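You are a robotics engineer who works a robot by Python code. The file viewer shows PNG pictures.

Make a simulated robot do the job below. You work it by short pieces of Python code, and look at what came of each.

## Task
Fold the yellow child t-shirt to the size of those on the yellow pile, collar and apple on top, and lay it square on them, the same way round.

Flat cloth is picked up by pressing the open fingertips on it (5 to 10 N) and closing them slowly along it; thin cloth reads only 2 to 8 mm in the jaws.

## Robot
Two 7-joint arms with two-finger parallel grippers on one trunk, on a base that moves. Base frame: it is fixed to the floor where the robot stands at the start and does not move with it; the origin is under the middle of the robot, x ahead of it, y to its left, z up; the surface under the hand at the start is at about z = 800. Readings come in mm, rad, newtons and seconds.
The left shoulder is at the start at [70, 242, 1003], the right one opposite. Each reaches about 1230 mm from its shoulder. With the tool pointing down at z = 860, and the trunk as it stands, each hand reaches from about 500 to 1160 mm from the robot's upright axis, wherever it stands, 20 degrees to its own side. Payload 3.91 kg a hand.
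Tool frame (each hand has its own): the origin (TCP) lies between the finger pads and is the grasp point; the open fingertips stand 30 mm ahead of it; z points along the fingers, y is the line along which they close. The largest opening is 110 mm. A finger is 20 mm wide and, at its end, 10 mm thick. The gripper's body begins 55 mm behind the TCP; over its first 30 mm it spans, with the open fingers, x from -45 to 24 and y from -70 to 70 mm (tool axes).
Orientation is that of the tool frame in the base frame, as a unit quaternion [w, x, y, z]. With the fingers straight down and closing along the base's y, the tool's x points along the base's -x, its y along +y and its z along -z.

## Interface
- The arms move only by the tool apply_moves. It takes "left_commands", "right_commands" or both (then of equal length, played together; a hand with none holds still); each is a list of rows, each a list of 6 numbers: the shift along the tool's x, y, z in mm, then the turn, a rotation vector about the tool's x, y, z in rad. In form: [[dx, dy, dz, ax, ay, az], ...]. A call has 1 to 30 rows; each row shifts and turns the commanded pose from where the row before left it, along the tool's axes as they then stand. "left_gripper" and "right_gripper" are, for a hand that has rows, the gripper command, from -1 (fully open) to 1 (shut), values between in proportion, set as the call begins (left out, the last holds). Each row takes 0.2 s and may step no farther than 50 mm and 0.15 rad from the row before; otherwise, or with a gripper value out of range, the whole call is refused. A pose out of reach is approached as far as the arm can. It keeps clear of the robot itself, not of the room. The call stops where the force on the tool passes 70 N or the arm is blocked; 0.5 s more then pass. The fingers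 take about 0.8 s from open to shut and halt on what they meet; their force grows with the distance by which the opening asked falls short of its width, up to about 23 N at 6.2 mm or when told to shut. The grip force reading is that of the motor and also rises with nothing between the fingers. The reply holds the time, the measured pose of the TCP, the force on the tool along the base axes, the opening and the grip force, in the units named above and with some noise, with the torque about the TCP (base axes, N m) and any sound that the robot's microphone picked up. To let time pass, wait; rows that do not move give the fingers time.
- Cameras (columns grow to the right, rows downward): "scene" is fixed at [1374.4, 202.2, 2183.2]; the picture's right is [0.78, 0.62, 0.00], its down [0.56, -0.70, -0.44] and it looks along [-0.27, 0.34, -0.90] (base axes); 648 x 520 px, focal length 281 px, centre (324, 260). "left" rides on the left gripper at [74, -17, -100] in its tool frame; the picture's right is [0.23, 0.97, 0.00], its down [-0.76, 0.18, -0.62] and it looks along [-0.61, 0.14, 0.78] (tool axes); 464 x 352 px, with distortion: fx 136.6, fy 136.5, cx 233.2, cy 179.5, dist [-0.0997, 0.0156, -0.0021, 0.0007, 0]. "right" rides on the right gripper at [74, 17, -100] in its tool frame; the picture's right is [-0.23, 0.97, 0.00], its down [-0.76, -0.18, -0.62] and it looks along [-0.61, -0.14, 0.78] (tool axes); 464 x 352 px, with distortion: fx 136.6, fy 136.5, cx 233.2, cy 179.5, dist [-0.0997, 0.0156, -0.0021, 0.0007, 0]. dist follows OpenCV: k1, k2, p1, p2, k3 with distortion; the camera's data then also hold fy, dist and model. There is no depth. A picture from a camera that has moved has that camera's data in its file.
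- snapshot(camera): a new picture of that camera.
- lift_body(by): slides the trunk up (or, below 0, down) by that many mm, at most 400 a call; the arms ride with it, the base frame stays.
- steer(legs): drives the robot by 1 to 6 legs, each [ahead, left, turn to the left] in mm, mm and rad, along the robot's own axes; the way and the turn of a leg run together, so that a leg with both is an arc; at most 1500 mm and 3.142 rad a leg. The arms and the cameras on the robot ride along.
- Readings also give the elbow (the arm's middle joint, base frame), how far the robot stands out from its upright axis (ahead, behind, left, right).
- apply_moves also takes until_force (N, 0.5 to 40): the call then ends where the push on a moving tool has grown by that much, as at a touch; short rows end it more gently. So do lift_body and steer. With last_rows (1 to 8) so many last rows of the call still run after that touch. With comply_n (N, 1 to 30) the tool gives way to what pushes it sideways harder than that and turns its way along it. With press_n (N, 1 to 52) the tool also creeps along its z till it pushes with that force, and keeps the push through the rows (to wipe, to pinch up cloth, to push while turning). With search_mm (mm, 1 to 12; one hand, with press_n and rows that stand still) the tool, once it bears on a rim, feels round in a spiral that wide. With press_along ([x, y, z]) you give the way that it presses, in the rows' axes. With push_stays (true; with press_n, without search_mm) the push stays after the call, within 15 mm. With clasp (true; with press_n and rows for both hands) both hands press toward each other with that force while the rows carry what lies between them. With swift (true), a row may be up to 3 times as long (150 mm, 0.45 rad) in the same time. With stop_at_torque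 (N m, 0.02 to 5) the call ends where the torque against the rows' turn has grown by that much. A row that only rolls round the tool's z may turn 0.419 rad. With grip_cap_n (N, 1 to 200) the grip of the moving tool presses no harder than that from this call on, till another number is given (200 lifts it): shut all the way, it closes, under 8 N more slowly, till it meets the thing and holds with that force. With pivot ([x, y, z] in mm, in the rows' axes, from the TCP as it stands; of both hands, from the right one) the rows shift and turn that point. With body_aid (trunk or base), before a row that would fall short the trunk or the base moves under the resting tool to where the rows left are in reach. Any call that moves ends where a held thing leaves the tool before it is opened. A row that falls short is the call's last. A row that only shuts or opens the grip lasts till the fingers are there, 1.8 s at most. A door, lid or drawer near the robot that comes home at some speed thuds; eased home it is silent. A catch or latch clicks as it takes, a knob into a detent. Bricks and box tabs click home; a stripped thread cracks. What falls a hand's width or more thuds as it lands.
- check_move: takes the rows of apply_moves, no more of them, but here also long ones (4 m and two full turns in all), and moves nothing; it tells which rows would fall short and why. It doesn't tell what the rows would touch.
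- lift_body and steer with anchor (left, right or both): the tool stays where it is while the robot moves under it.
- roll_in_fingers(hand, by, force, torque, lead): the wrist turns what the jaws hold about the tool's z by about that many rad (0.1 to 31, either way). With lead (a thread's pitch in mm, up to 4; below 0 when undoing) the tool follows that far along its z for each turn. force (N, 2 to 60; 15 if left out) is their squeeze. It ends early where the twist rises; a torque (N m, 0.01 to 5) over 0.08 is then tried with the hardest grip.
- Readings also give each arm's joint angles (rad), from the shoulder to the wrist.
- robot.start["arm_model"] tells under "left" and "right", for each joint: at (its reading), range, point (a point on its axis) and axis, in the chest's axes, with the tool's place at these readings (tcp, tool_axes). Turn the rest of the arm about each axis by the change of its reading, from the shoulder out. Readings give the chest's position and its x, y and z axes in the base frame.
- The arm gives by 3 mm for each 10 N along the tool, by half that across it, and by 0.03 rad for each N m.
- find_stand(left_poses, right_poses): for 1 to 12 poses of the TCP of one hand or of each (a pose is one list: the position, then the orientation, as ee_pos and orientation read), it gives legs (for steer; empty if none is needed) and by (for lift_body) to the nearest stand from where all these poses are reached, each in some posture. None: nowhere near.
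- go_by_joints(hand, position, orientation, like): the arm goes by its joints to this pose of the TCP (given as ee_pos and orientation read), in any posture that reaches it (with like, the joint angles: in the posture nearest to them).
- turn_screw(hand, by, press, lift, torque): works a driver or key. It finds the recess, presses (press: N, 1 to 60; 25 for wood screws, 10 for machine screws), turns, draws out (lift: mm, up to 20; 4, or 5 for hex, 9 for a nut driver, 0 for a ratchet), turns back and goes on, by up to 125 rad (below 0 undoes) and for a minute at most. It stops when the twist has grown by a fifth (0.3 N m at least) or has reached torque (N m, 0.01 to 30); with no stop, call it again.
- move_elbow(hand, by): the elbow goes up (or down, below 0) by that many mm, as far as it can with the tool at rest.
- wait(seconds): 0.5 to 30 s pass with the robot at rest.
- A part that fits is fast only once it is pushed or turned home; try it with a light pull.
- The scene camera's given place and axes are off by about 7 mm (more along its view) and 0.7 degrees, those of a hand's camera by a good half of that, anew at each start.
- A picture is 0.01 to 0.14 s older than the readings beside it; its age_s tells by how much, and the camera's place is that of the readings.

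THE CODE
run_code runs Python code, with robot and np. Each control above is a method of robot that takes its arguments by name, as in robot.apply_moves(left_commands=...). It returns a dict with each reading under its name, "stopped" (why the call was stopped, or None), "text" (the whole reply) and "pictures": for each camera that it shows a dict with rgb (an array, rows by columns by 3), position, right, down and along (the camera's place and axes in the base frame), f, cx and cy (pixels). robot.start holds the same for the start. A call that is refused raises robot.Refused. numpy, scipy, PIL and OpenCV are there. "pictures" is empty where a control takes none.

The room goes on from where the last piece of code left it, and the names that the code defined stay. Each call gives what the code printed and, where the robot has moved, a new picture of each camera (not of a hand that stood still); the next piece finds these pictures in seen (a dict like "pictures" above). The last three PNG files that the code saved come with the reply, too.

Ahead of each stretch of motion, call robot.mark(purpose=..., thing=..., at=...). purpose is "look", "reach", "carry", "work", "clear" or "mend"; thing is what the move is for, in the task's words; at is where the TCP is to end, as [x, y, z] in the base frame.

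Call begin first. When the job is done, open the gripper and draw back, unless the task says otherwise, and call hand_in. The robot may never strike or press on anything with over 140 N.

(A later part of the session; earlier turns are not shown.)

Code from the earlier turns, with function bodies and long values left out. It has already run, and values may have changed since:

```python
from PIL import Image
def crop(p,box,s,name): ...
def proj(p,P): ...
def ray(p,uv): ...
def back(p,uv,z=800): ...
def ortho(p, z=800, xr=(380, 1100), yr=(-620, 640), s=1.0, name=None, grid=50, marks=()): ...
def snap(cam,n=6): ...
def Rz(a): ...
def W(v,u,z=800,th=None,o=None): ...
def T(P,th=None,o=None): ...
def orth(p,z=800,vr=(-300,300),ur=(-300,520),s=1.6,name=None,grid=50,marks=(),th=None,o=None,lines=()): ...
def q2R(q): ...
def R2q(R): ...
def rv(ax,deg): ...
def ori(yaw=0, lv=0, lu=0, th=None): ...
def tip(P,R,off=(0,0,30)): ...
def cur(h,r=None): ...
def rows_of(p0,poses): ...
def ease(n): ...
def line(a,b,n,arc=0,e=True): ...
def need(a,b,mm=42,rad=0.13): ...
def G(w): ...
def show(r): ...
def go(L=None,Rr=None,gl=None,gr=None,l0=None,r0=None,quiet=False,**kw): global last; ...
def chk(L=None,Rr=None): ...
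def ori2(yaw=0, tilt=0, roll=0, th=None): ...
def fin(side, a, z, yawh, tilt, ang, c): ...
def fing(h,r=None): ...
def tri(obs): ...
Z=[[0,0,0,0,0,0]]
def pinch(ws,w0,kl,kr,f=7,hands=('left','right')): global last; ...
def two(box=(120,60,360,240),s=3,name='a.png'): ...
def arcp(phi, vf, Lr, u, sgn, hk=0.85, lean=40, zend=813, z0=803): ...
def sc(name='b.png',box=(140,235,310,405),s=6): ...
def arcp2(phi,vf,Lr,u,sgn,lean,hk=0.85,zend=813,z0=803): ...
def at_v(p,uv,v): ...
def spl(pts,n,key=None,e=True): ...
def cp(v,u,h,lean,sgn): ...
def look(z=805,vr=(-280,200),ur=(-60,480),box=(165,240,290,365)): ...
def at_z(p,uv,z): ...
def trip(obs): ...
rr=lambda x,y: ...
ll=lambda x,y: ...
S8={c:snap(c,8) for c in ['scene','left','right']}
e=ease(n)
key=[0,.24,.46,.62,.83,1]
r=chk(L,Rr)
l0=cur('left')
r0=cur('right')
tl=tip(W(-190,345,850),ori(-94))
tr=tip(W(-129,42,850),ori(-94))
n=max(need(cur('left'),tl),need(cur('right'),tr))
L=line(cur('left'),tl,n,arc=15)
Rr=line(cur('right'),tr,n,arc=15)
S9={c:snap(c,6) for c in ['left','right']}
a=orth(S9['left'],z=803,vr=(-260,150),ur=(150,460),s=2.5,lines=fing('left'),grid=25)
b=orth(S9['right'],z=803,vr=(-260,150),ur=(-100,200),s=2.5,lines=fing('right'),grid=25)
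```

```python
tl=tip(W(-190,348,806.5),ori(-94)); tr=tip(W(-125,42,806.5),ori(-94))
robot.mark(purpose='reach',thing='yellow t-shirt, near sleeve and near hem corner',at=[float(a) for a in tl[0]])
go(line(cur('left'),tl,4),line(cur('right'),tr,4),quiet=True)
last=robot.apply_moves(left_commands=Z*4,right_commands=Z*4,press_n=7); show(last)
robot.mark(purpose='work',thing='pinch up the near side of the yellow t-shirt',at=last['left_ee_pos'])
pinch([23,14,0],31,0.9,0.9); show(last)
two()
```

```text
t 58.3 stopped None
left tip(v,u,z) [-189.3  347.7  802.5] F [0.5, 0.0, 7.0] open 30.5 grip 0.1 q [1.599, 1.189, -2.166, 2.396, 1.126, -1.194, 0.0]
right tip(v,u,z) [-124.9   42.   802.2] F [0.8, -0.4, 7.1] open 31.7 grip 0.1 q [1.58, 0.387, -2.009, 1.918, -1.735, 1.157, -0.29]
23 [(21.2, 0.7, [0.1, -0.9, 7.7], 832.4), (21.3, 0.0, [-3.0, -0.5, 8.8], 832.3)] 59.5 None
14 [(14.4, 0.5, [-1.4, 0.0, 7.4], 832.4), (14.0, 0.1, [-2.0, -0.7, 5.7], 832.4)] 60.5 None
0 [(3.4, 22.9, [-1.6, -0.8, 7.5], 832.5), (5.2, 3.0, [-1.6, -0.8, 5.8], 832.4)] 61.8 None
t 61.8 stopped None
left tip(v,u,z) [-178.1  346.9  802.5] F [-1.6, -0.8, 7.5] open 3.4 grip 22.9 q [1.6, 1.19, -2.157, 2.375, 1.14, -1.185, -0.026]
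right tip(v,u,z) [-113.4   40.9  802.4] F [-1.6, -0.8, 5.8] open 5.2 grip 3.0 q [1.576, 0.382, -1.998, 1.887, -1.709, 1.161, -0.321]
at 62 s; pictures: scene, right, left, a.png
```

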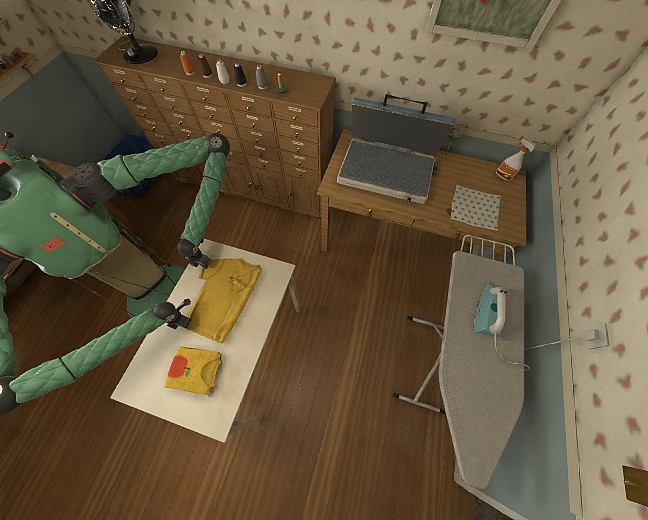

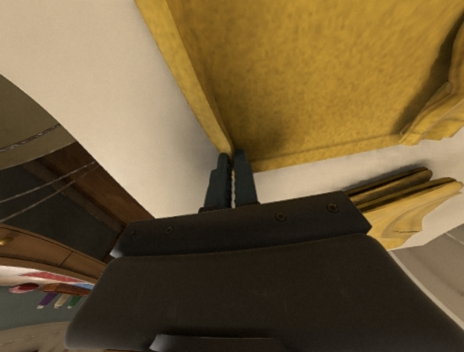

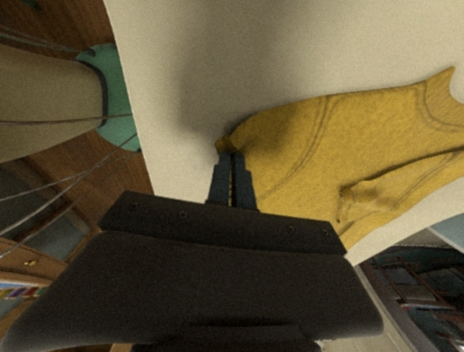

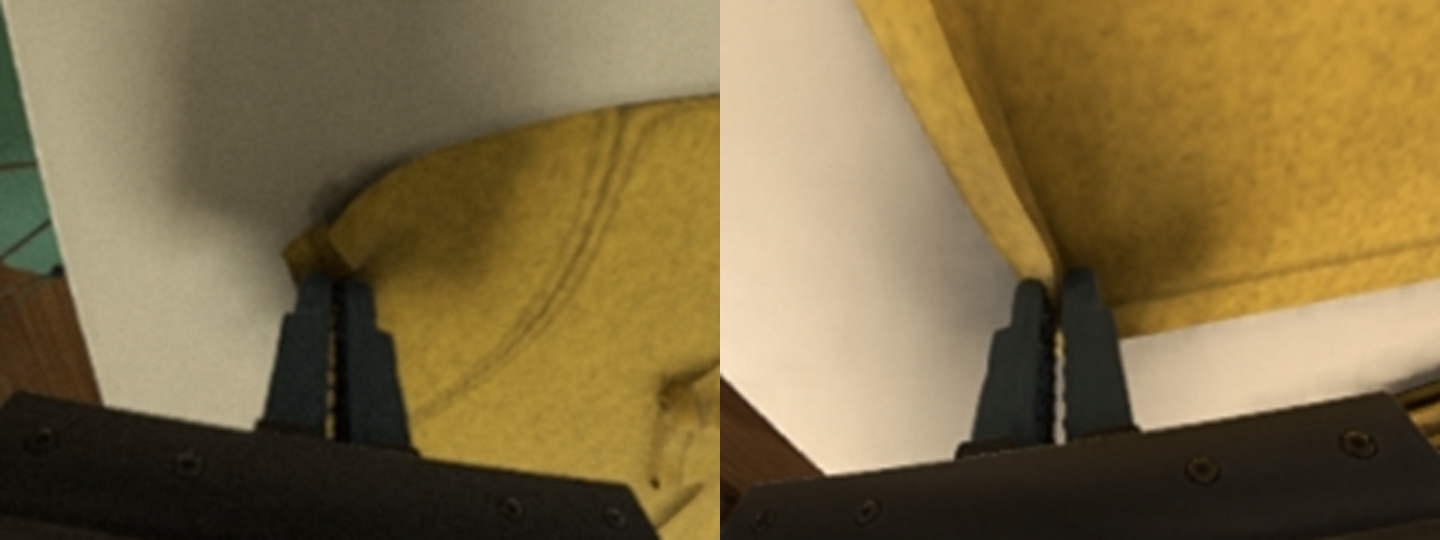

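```python
n=14; e=ease(n); key=[0,.25,.48,.64,.84,1]
ls=lambda s: 40*min(1,1.15*s)
L=[tip(W(v,347-12*s,803+h),ori(-94,lv=ls(s))) for (v,h),s in zip(spl([(-178,0),(-120,55),(-62,103),(-25,83),(15,44),(43,20)],n,key),e)]
Rr=[tip(W(v,41-2*s,803+h),ori(-94,lv=ls(s))) for (v,h),s in zip(spl([(-113,0),(-95,20),(-77,32),(-65,28),(-55,21),(-47,16)],n,key),e)]
robot.mark(purpose='work',thing='fold the near side of the yellow t-shirt in',at=[float(a) for a in L[-1][0]])
r=chk(L,Rr)
if 'every row' in r['text']:
    go(L,Rr,gl=0,gr=0); p=look(vr=(-250,200)); two((0,0,464,220),2,'c.png')
```

```text
every row is in reach
t 65.2 stopped None
left tip(v,u,z) [ 43.8 336.  820.5] F [0.2, -0.1, 0.1] open 3.2 grip 23.4 q [1.571, 0.915, -2.033, 1.536, 2.14, -1.541, -0.812]
right tip(v,u,z) [-47.4  39.5 816.9] F [-0.3, -0.6, -0.2] open 5.0 grip 2.5 q [1.484, 0.161, -1.929, 1.299, -1.082, 1.7, -0.768]
at 65 s; pictures: scene, right, left, b.png, a.png, c.png
```

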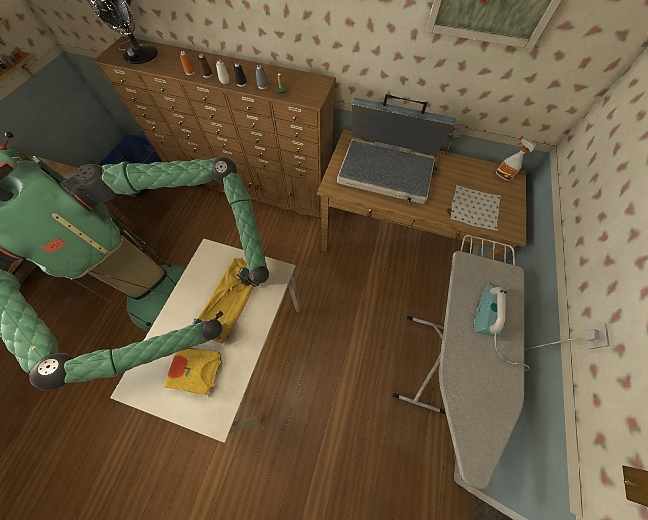

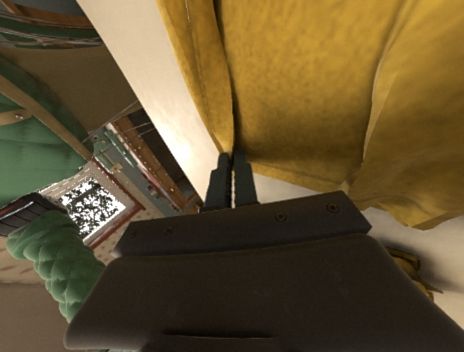

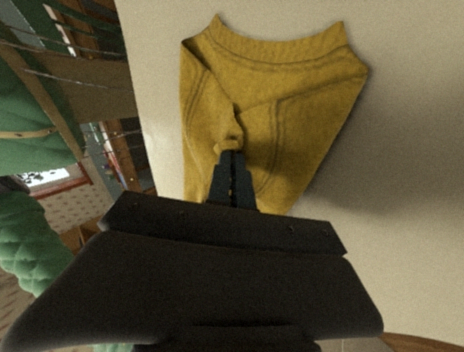

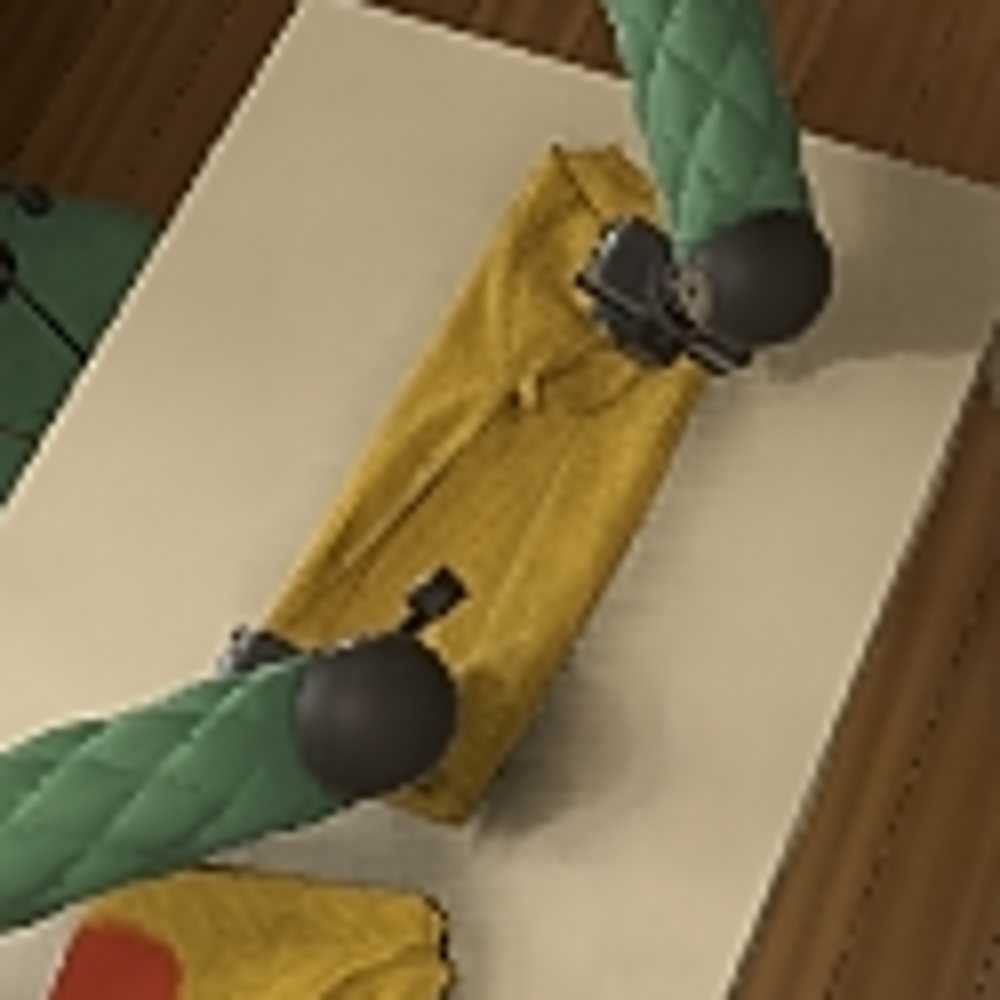

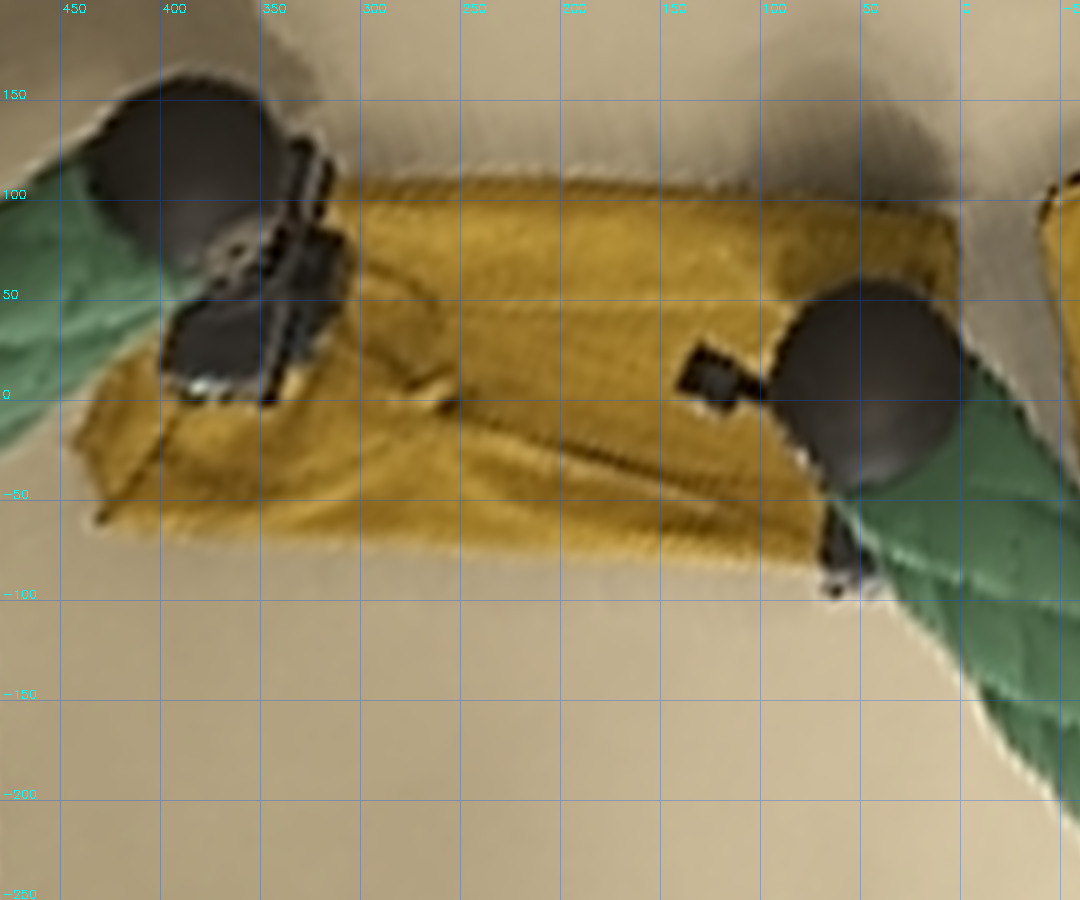

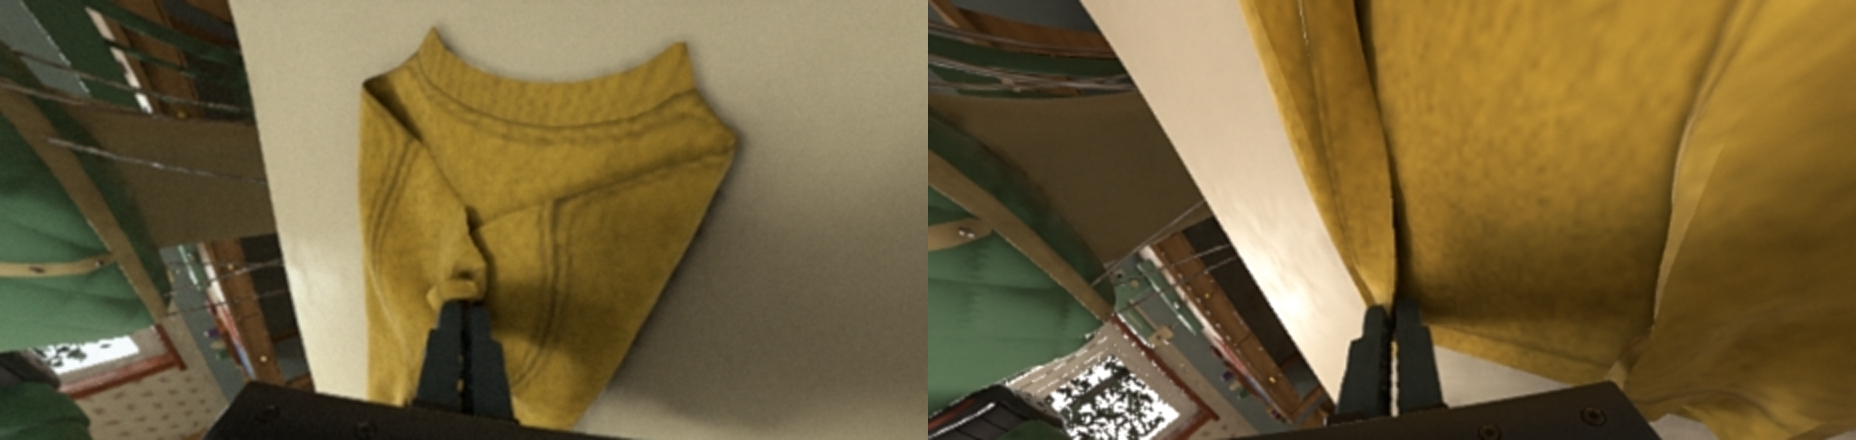

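```python
S10={c:snap(c,8) for c in ['scene','left','right']}
crop(S10['right'],(130,0,330,190),5,'a.png');crop(S10['left'],(150,0,390,220),4,'b.png')
orth(S10['left'],z=808,vr=(-120,160),ur=(200,480),s=3.5,name='c.png',grid=25)
print(T(S10['left']['position']),T(S10['right']['position']))
for uv in [(159,0),(175,50),(195,100),(187,0),(195,50),(208,100),(213,0),(225,50),(232,100)]: print(uv,[at_z(S10['right'],uv,z) for z in (808,815,822)])
```

```text
[118.0427097  411.76658277 928.6       ] [ 52.96244148 112.959992   902.6       ]
(159, 0) [array([-78., 179., 808.]), array([-69., 175., 815.]), array([-59., 170., 822.])]
(175, 50) [array([-84., 149., 808.]), array([-74., 147., 815.]), array([-64., 144., 822.])]
(195, 100) [array([-85., 104., 808.]), array([-75., 105., 815.]), array([-65., 106., 822.])]
(187, 0) [array([-48., 165., 808.]), array([-41., 161., 815.]), array([-33., 157., 822.])]
(195, 50) [array([-58., 140., 808.]), array([-50., 138., 815.]), array([-41., 136., 822.])]
(208, 100) [array([-65., 101., 808.]), array([-56., 102., 815.]), array([-47., 103., 822.])]
(213, 0) [array([-26., 155., 808.]), array([-20., 152., 815.]), array([-15., 149., 822.])]
(225, 50) [array([-28., 130., 808.]), array([-22., 128., 815.]), array([-16., 127., 822.])]
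(232, 100) [array([-35.,  96., 808.]), array([-28.,  98., 815.]), array([-22.,  99., 822.])]
at 65 s; pictures: a.png, b.png, c.png
```

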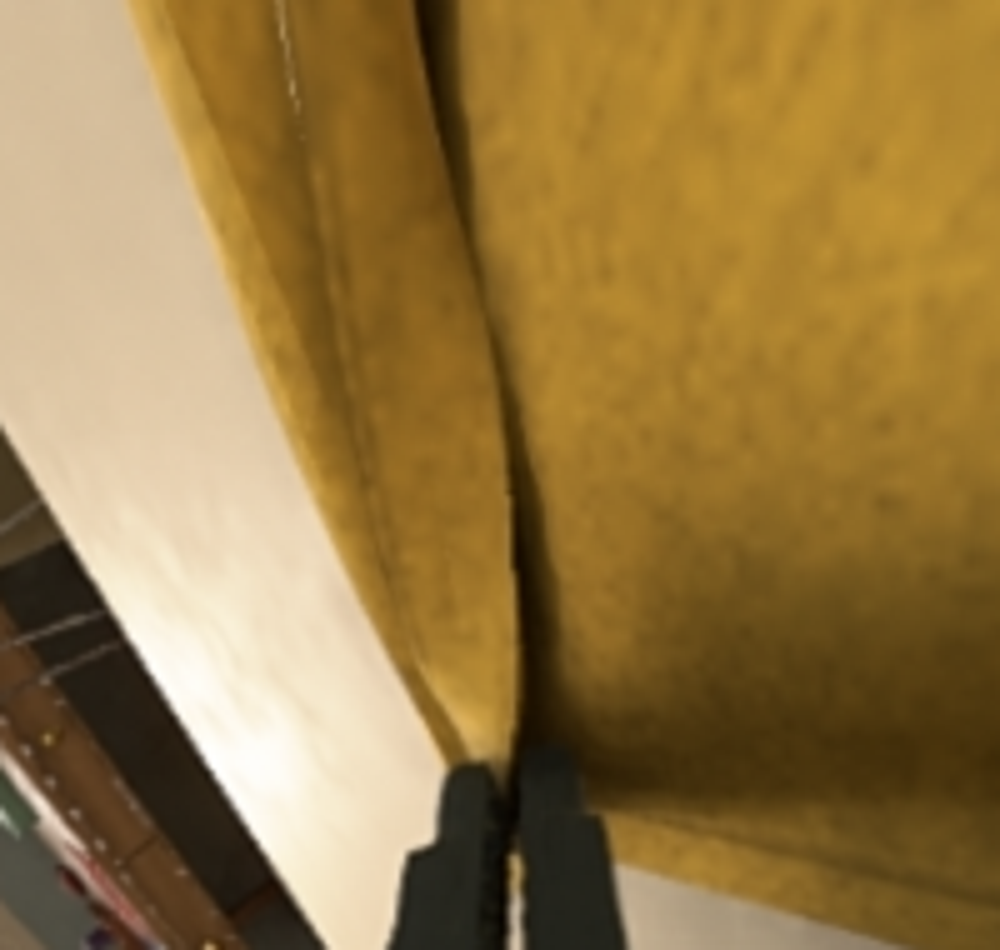

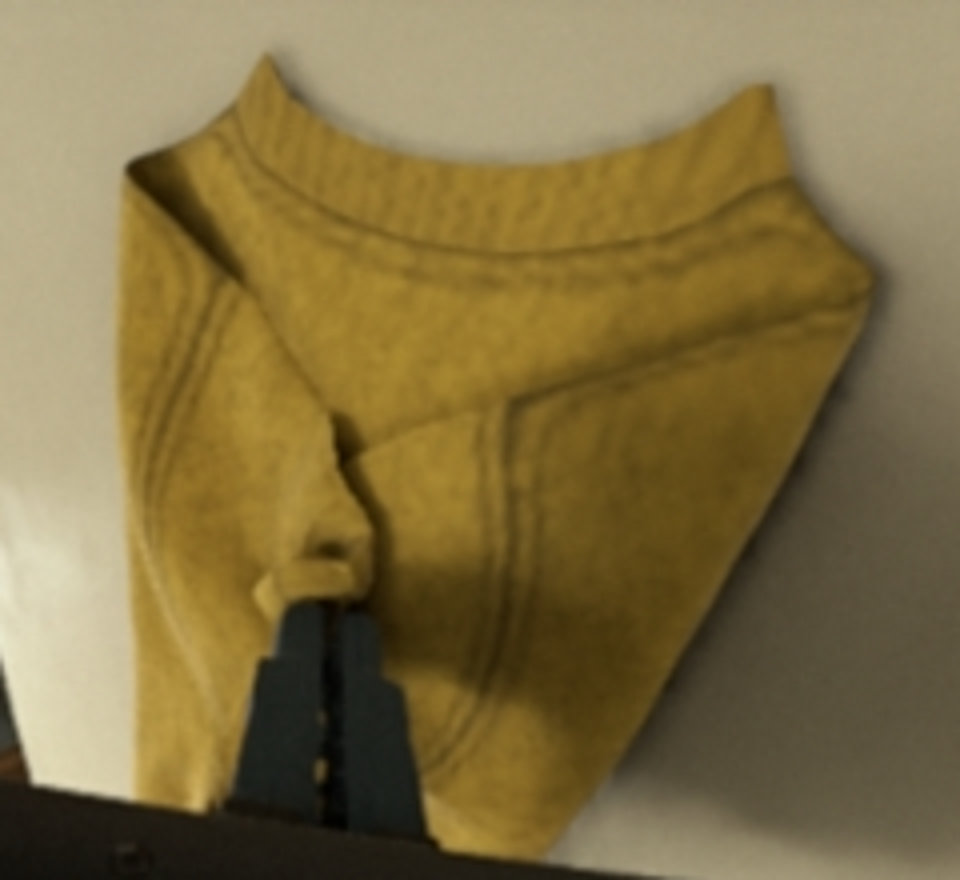

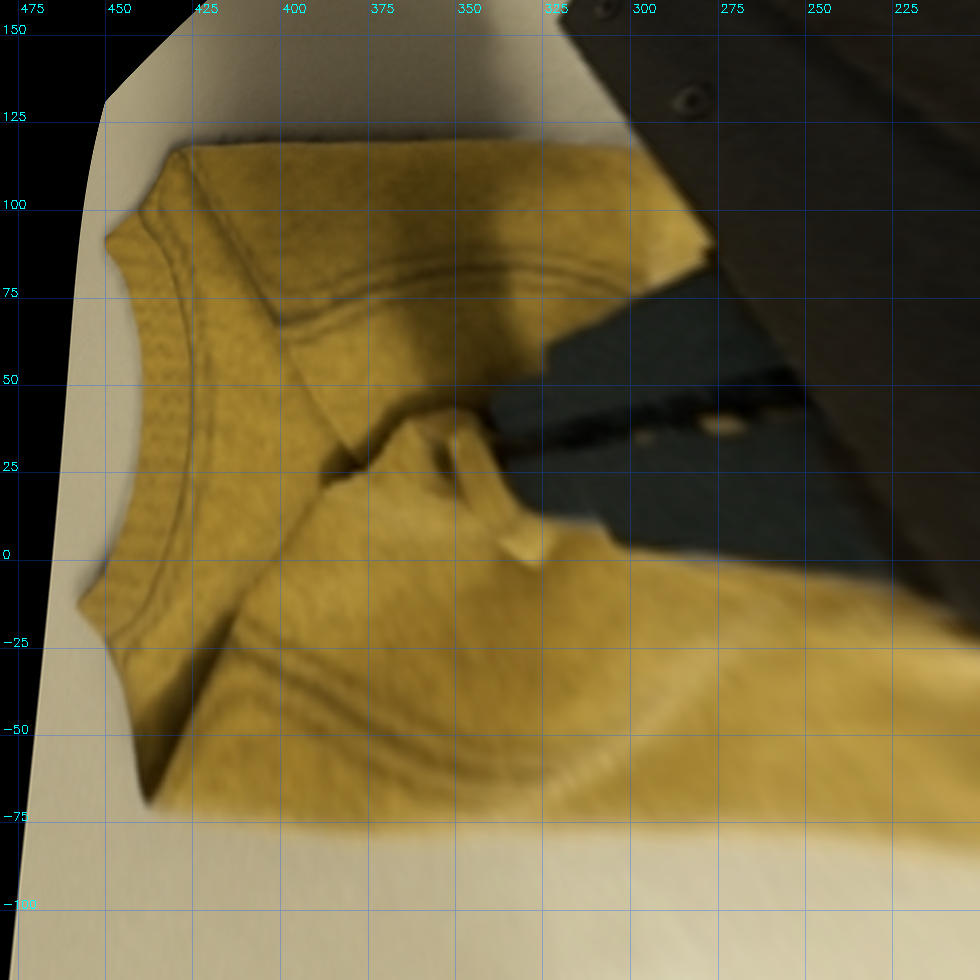

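```python
e=ease(4)
L=[tip(W(44+15*s,336-1*s,821+1*s),ori(-94,lv=40+4*s)) for s in e]
Rr=[tip(W(-47+12*s,39.5,817+0*s),ori(-94,lv=40+4*s)) for s in e]
robot.mark(purpose='work',thing='fold the near side of the yellow t-shirt in',at=[float(a) for a in L[-1][0]])
r=chk(L,Rr); go(L,Rr)
L=[tip(W(v,335,z),ori(-94,lv=44)) for v,z in [(59,824),(60,826),(62,828),(72,830),(88,836),(104,850)]]
Rr=[tip(W(v,39.5,z),ori(-94,lv=44)) for v,z in [(-35,819),(-34,821),(-32,823),(-22,824),(-6,829),(10,843)]]
robot.mark(purpose='clear',thing='near side of the yellow t-shirt',at=[float(a) for a in L[-1][0]])
r=chk(L,Rr); go(L,Rr,gl=28,gr=28)
p=look(vr=(-250,200)); two((0,0,464,220),2,'c.png')
```

```text
every row is in reach
t 66.5 stopped None
left tip(v,u,z) [ 59.1 335.  822.1] F [-0.2, -0.1, -0.1] open 3.2 grip 23.5 q [1.548, 0.878, -2.023, 1.45, 2.192, -1.616, -0.848]
right tip(v,u,z) [-34.2  39.2 816.9] F [-0.5, -0.4, -0.1] open 5.0 grip 2.4 q [1.468, 0.124, -1.927, 1.208, -1.047, 1.77, -0.806]
every row is in reach
t 68.2 stopped None
left tip(v,u,z) [103.6 334.8 850.1] F [0.0, 0.1, 0.0] open 28.2 grip 0.1 q [1.559, 0.836, -2.0, 1.332, 2.211, -1.695, -0.895]
right tip(v,u,z) [  9.8  39.1 843.2] F [-0.3, -1.1, -0.4] open 28.0 grip 0.1 q [1.477, 0.061, -1.909, 1.063, -1.042, 1.841, -0.869]
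at 68 s; pictures: scene, right, left, b.png, a.png, c.png
```

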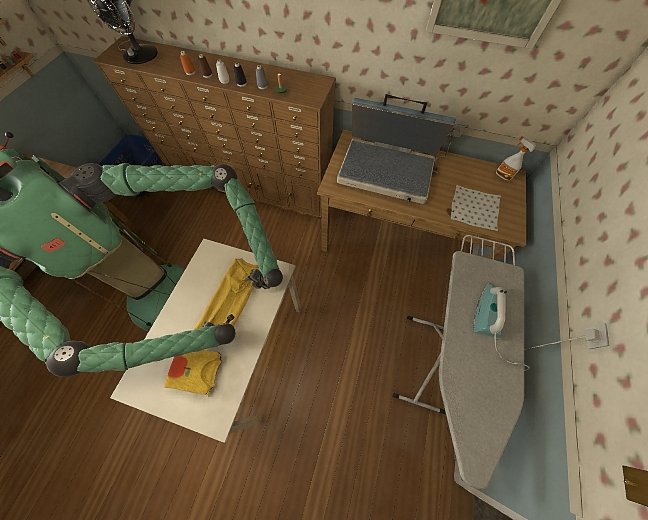

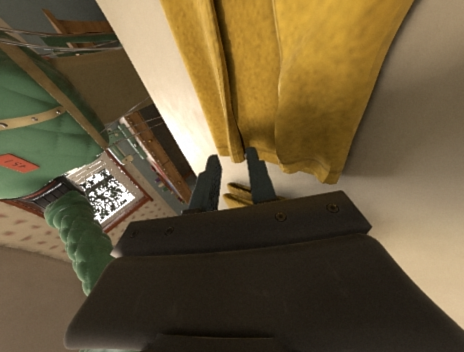

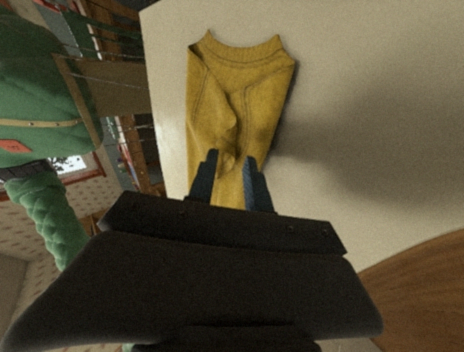

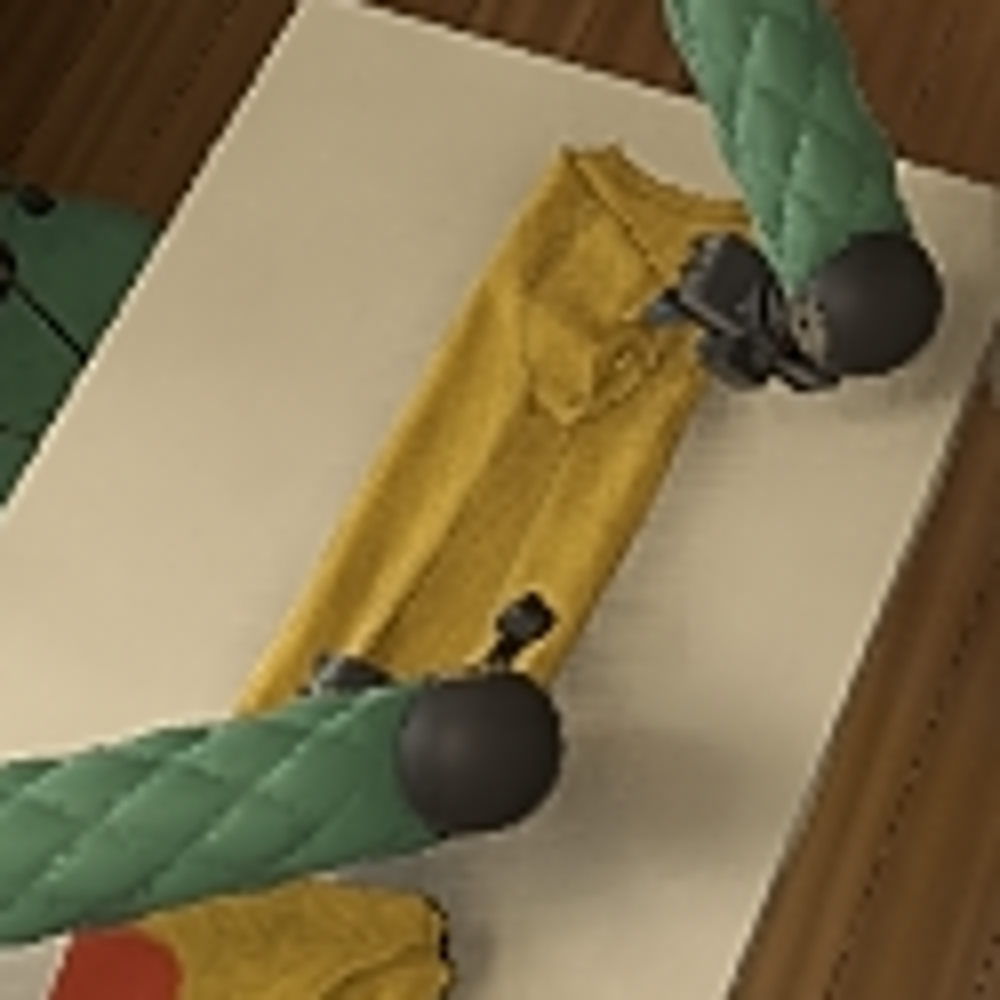

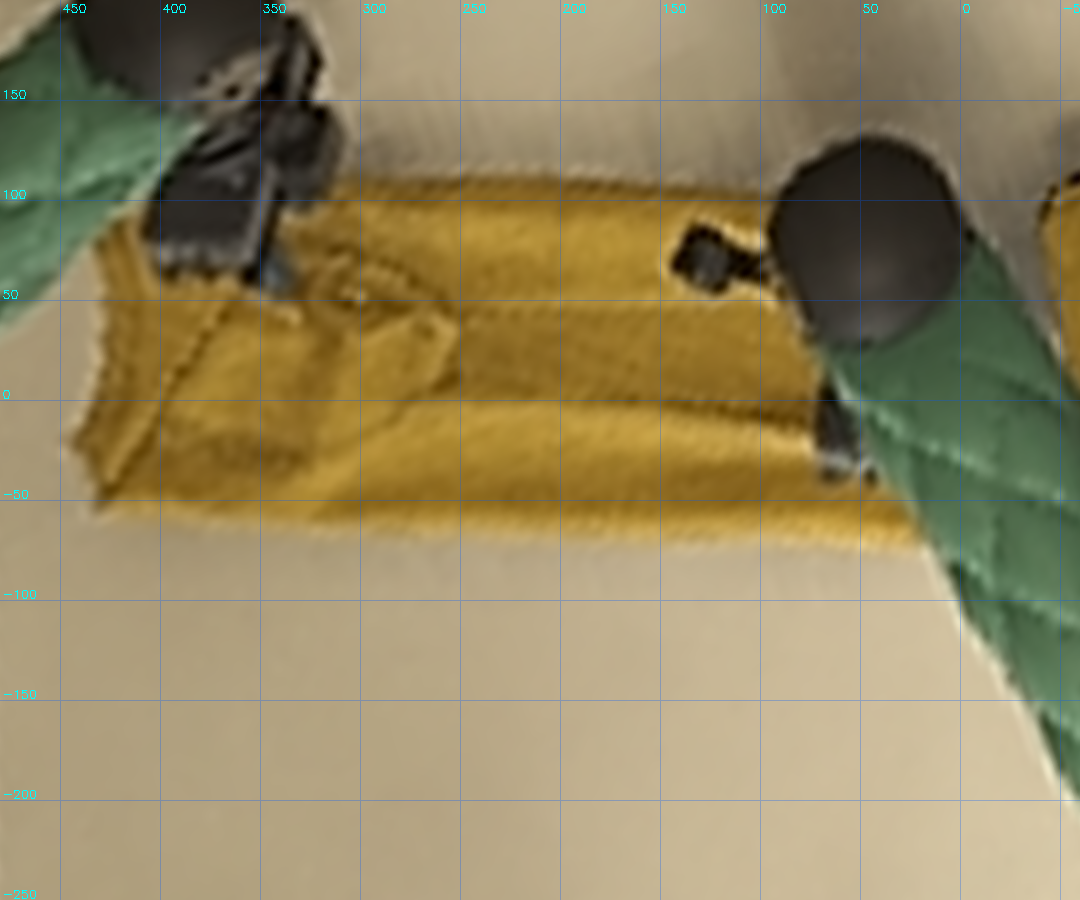

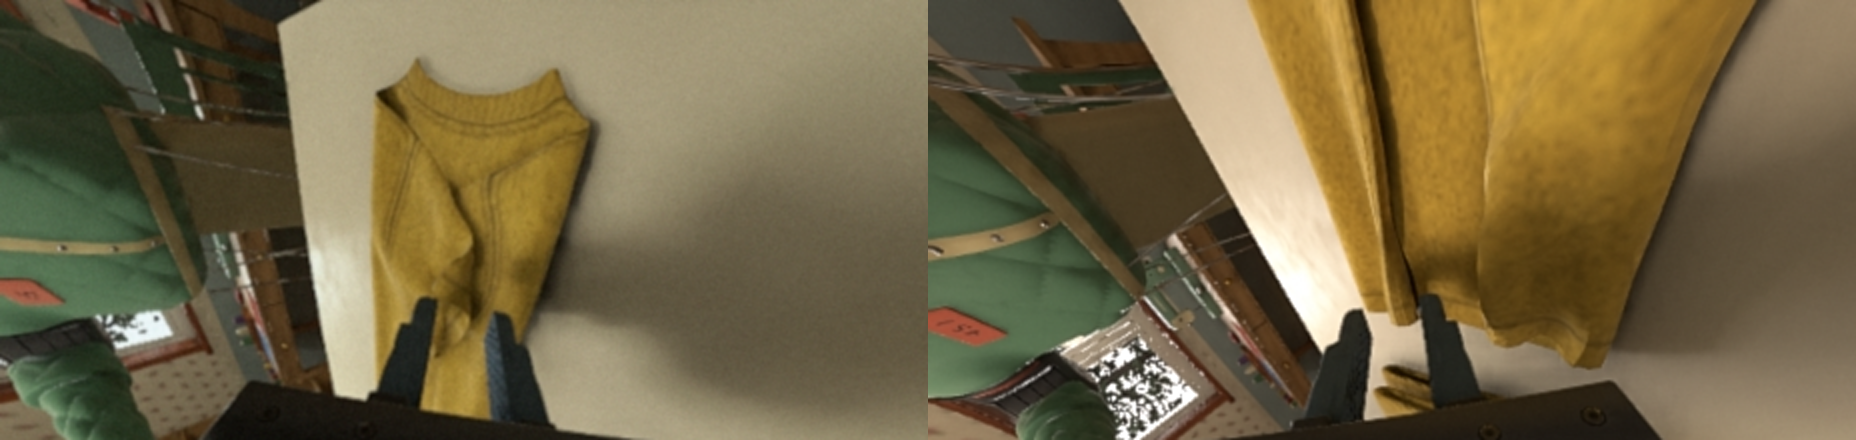

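```python
S11={c:snap(c,6) for c in ['scene','left','right']}
YW=-183
tl=tip(W(70,40,862),ori(YW,lv=12)); tr=tip(W(-42,45,862),ori(YW,lv=-12))
n=max(need(cur('left'),tl),need(cur('right'),tr))+1
L=line(cur('left'),tl,n,arc=25); Rr=line(cur('right'),tr,n-2,arc=12)+[tr]*2
r=chk(L,Rr)
robot.mark(purpose='reach',thing='hem of the yellow t-shirt',at=[float(a) for a in tl[0]])
if 'every row' in r['text']:
    go(L,Rr,gl=38,gr=38); p=look(vr=(-250,200))
    S12={c:snap(c,6) for c in ['left','right']}
    a=orth(S12['left'],z=807,vr=(-120,150),ur=(-60,250),s=3,lines=fing('left')+fing('right'),grid=25)
    b=orth(S12['right'],z=807,vr=(-120,150),ur=(-60,250),s=3,lines=fing('left')+fing('right'),grid=25)
    Image.fromarray(np.hstack([a,b])).save('c.png')
```

```text
every row is in reach
t 72.6 stopped None
left tip(v,u,z) [ 69.5  40.2 862.1] F [0.1, -0.1, 0.1] open 38.2 grip 0.1 q [1.543, 0.559, -1.827, 1.527, 1.756, -1.351, -1.916]
right tip(v,u,z) [-42.   45.7 862.3] F [-0.2, -0.3, -0.1] open 38.0 grip 0.0 q [1.813, 0.281, -2.168, 1.873, -1.733, 0.927, 1.34]
at 73 s; pictures: scene, right, left, b.png, a.png, c.png
```

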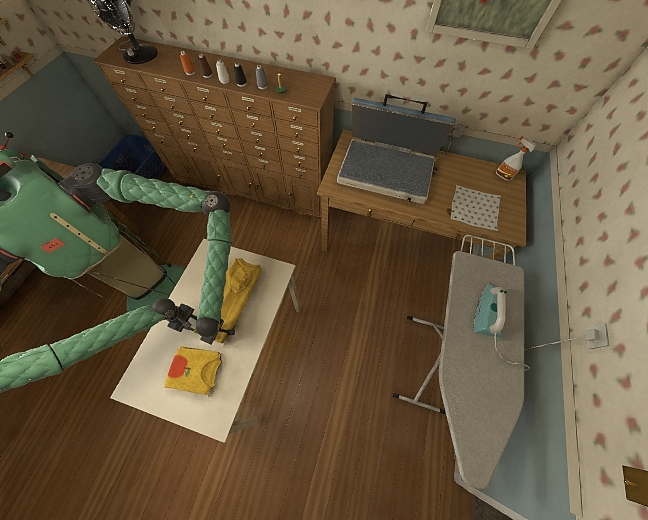

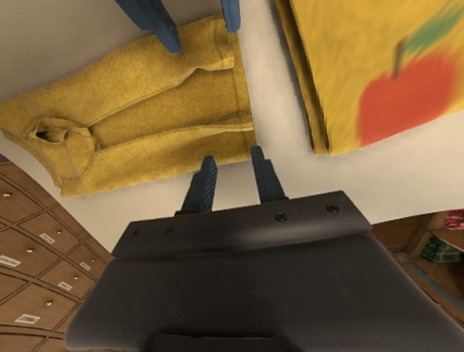

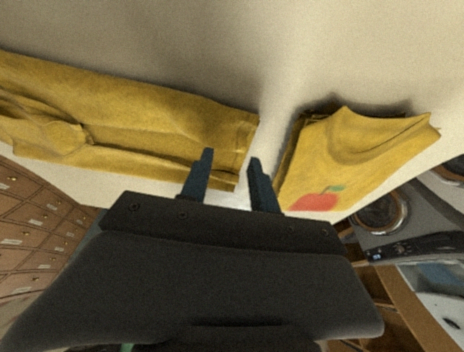

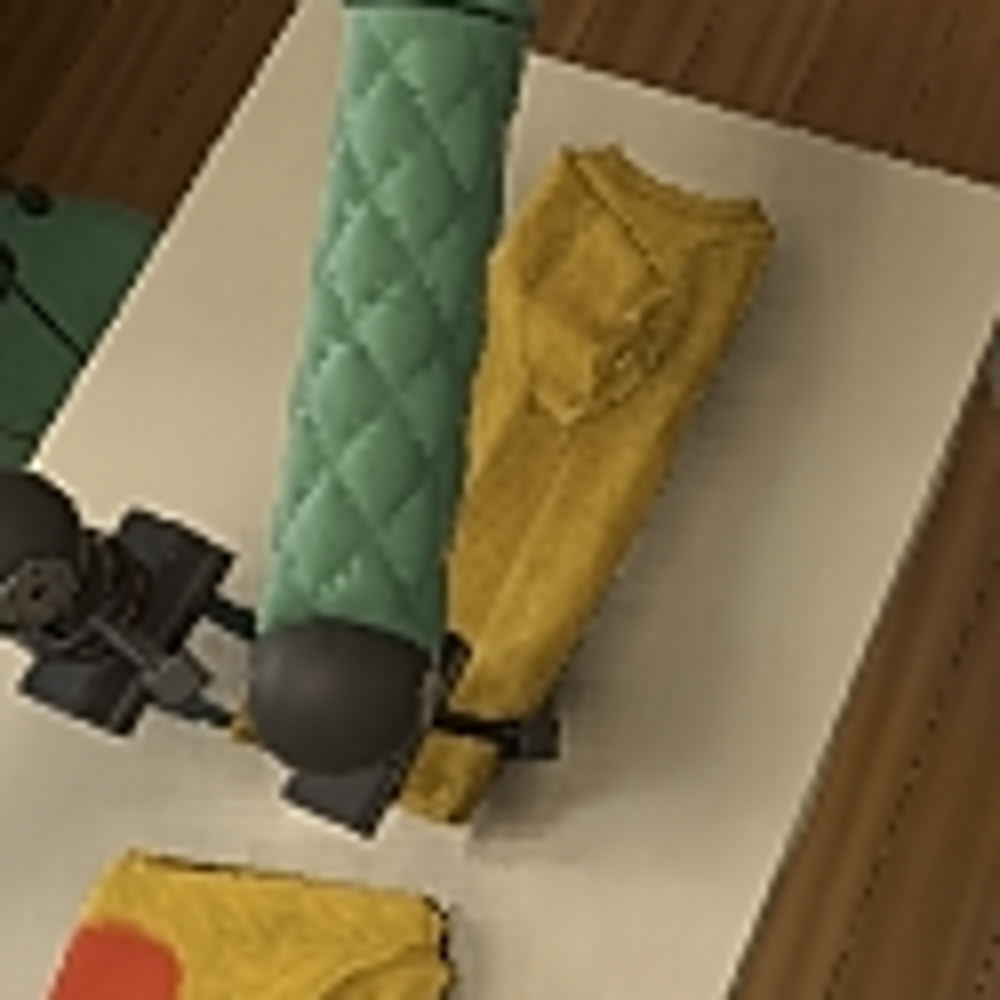

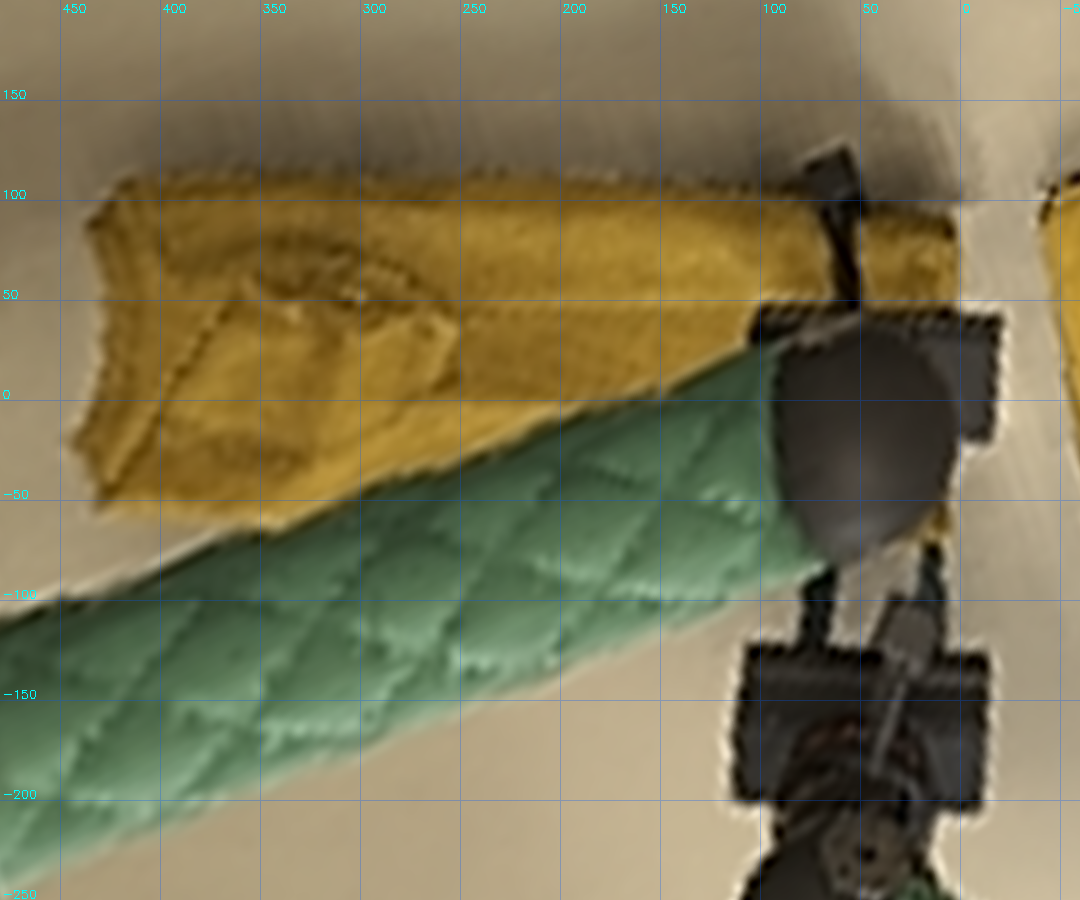

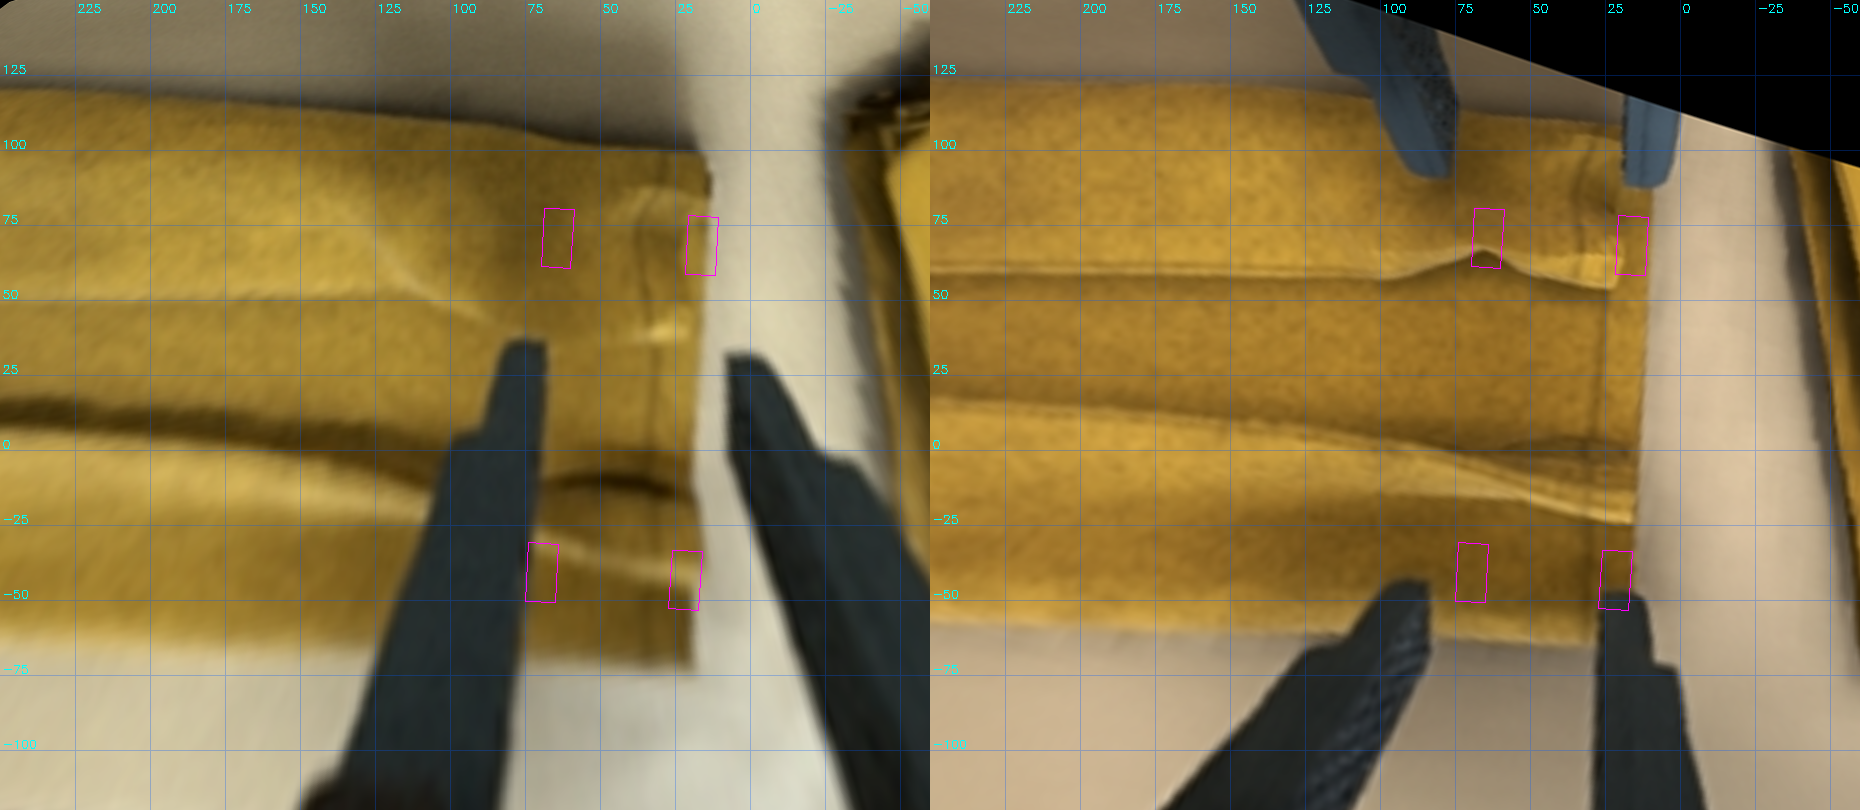

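```python
tl=tip(W(72,45,813),ori(YW,lv=12)); tr=tip(W(-42,49,813),ori(YW,lv=-12))
robot.mark(purpose='reach',thing='hem of the yellow t-shirt',at=[float(a) for a in tl[0]])
go(line(cur('left'),tl,5),line(cur('right'),tr,5))
last=robot.apply_moves(left_commands=Z*5,right_commands=Z*5,press_n=8); show(last)
two((120,0,360,200),3)
```

```text
t 74.1 stopped None
left tip(v,u,z) [ 72.2  45.2 813. ] F [-0.1, -0.1, 0.3] open 38.1 grip 0.0 q [1.504, 0.55, -1.857, 1.497, 1.737, -1.302, -1.937]
right tip(v,u,z) [-41.8  48.  812.7] F [0.0, -0.5, -0.2] open 38.0 grip 0.1 q [1.761, 0.251, -2.201, 1.84, -1.792, 0.899, 1.374]
t 75.5 stopped None
left tip(v,u,z) [ 71.2  44.9 806.4] F [1.0, 0.7, 7.2] open 38.2 grip 0.0 q [1.496, 0.545, -1.855, 1.491, 1.728, -1.299, -1.937]
right tip(v,u,z) [-40.1  48.6 806.1] F [-1.4, -1.6, 7.2] open 38.0 grip 0.2 q [1.751, 0.246, -2.203, 1.827, -1.798, 0.899, 1.372]
at 75 s; pictures: scene, right, left, a.png
```

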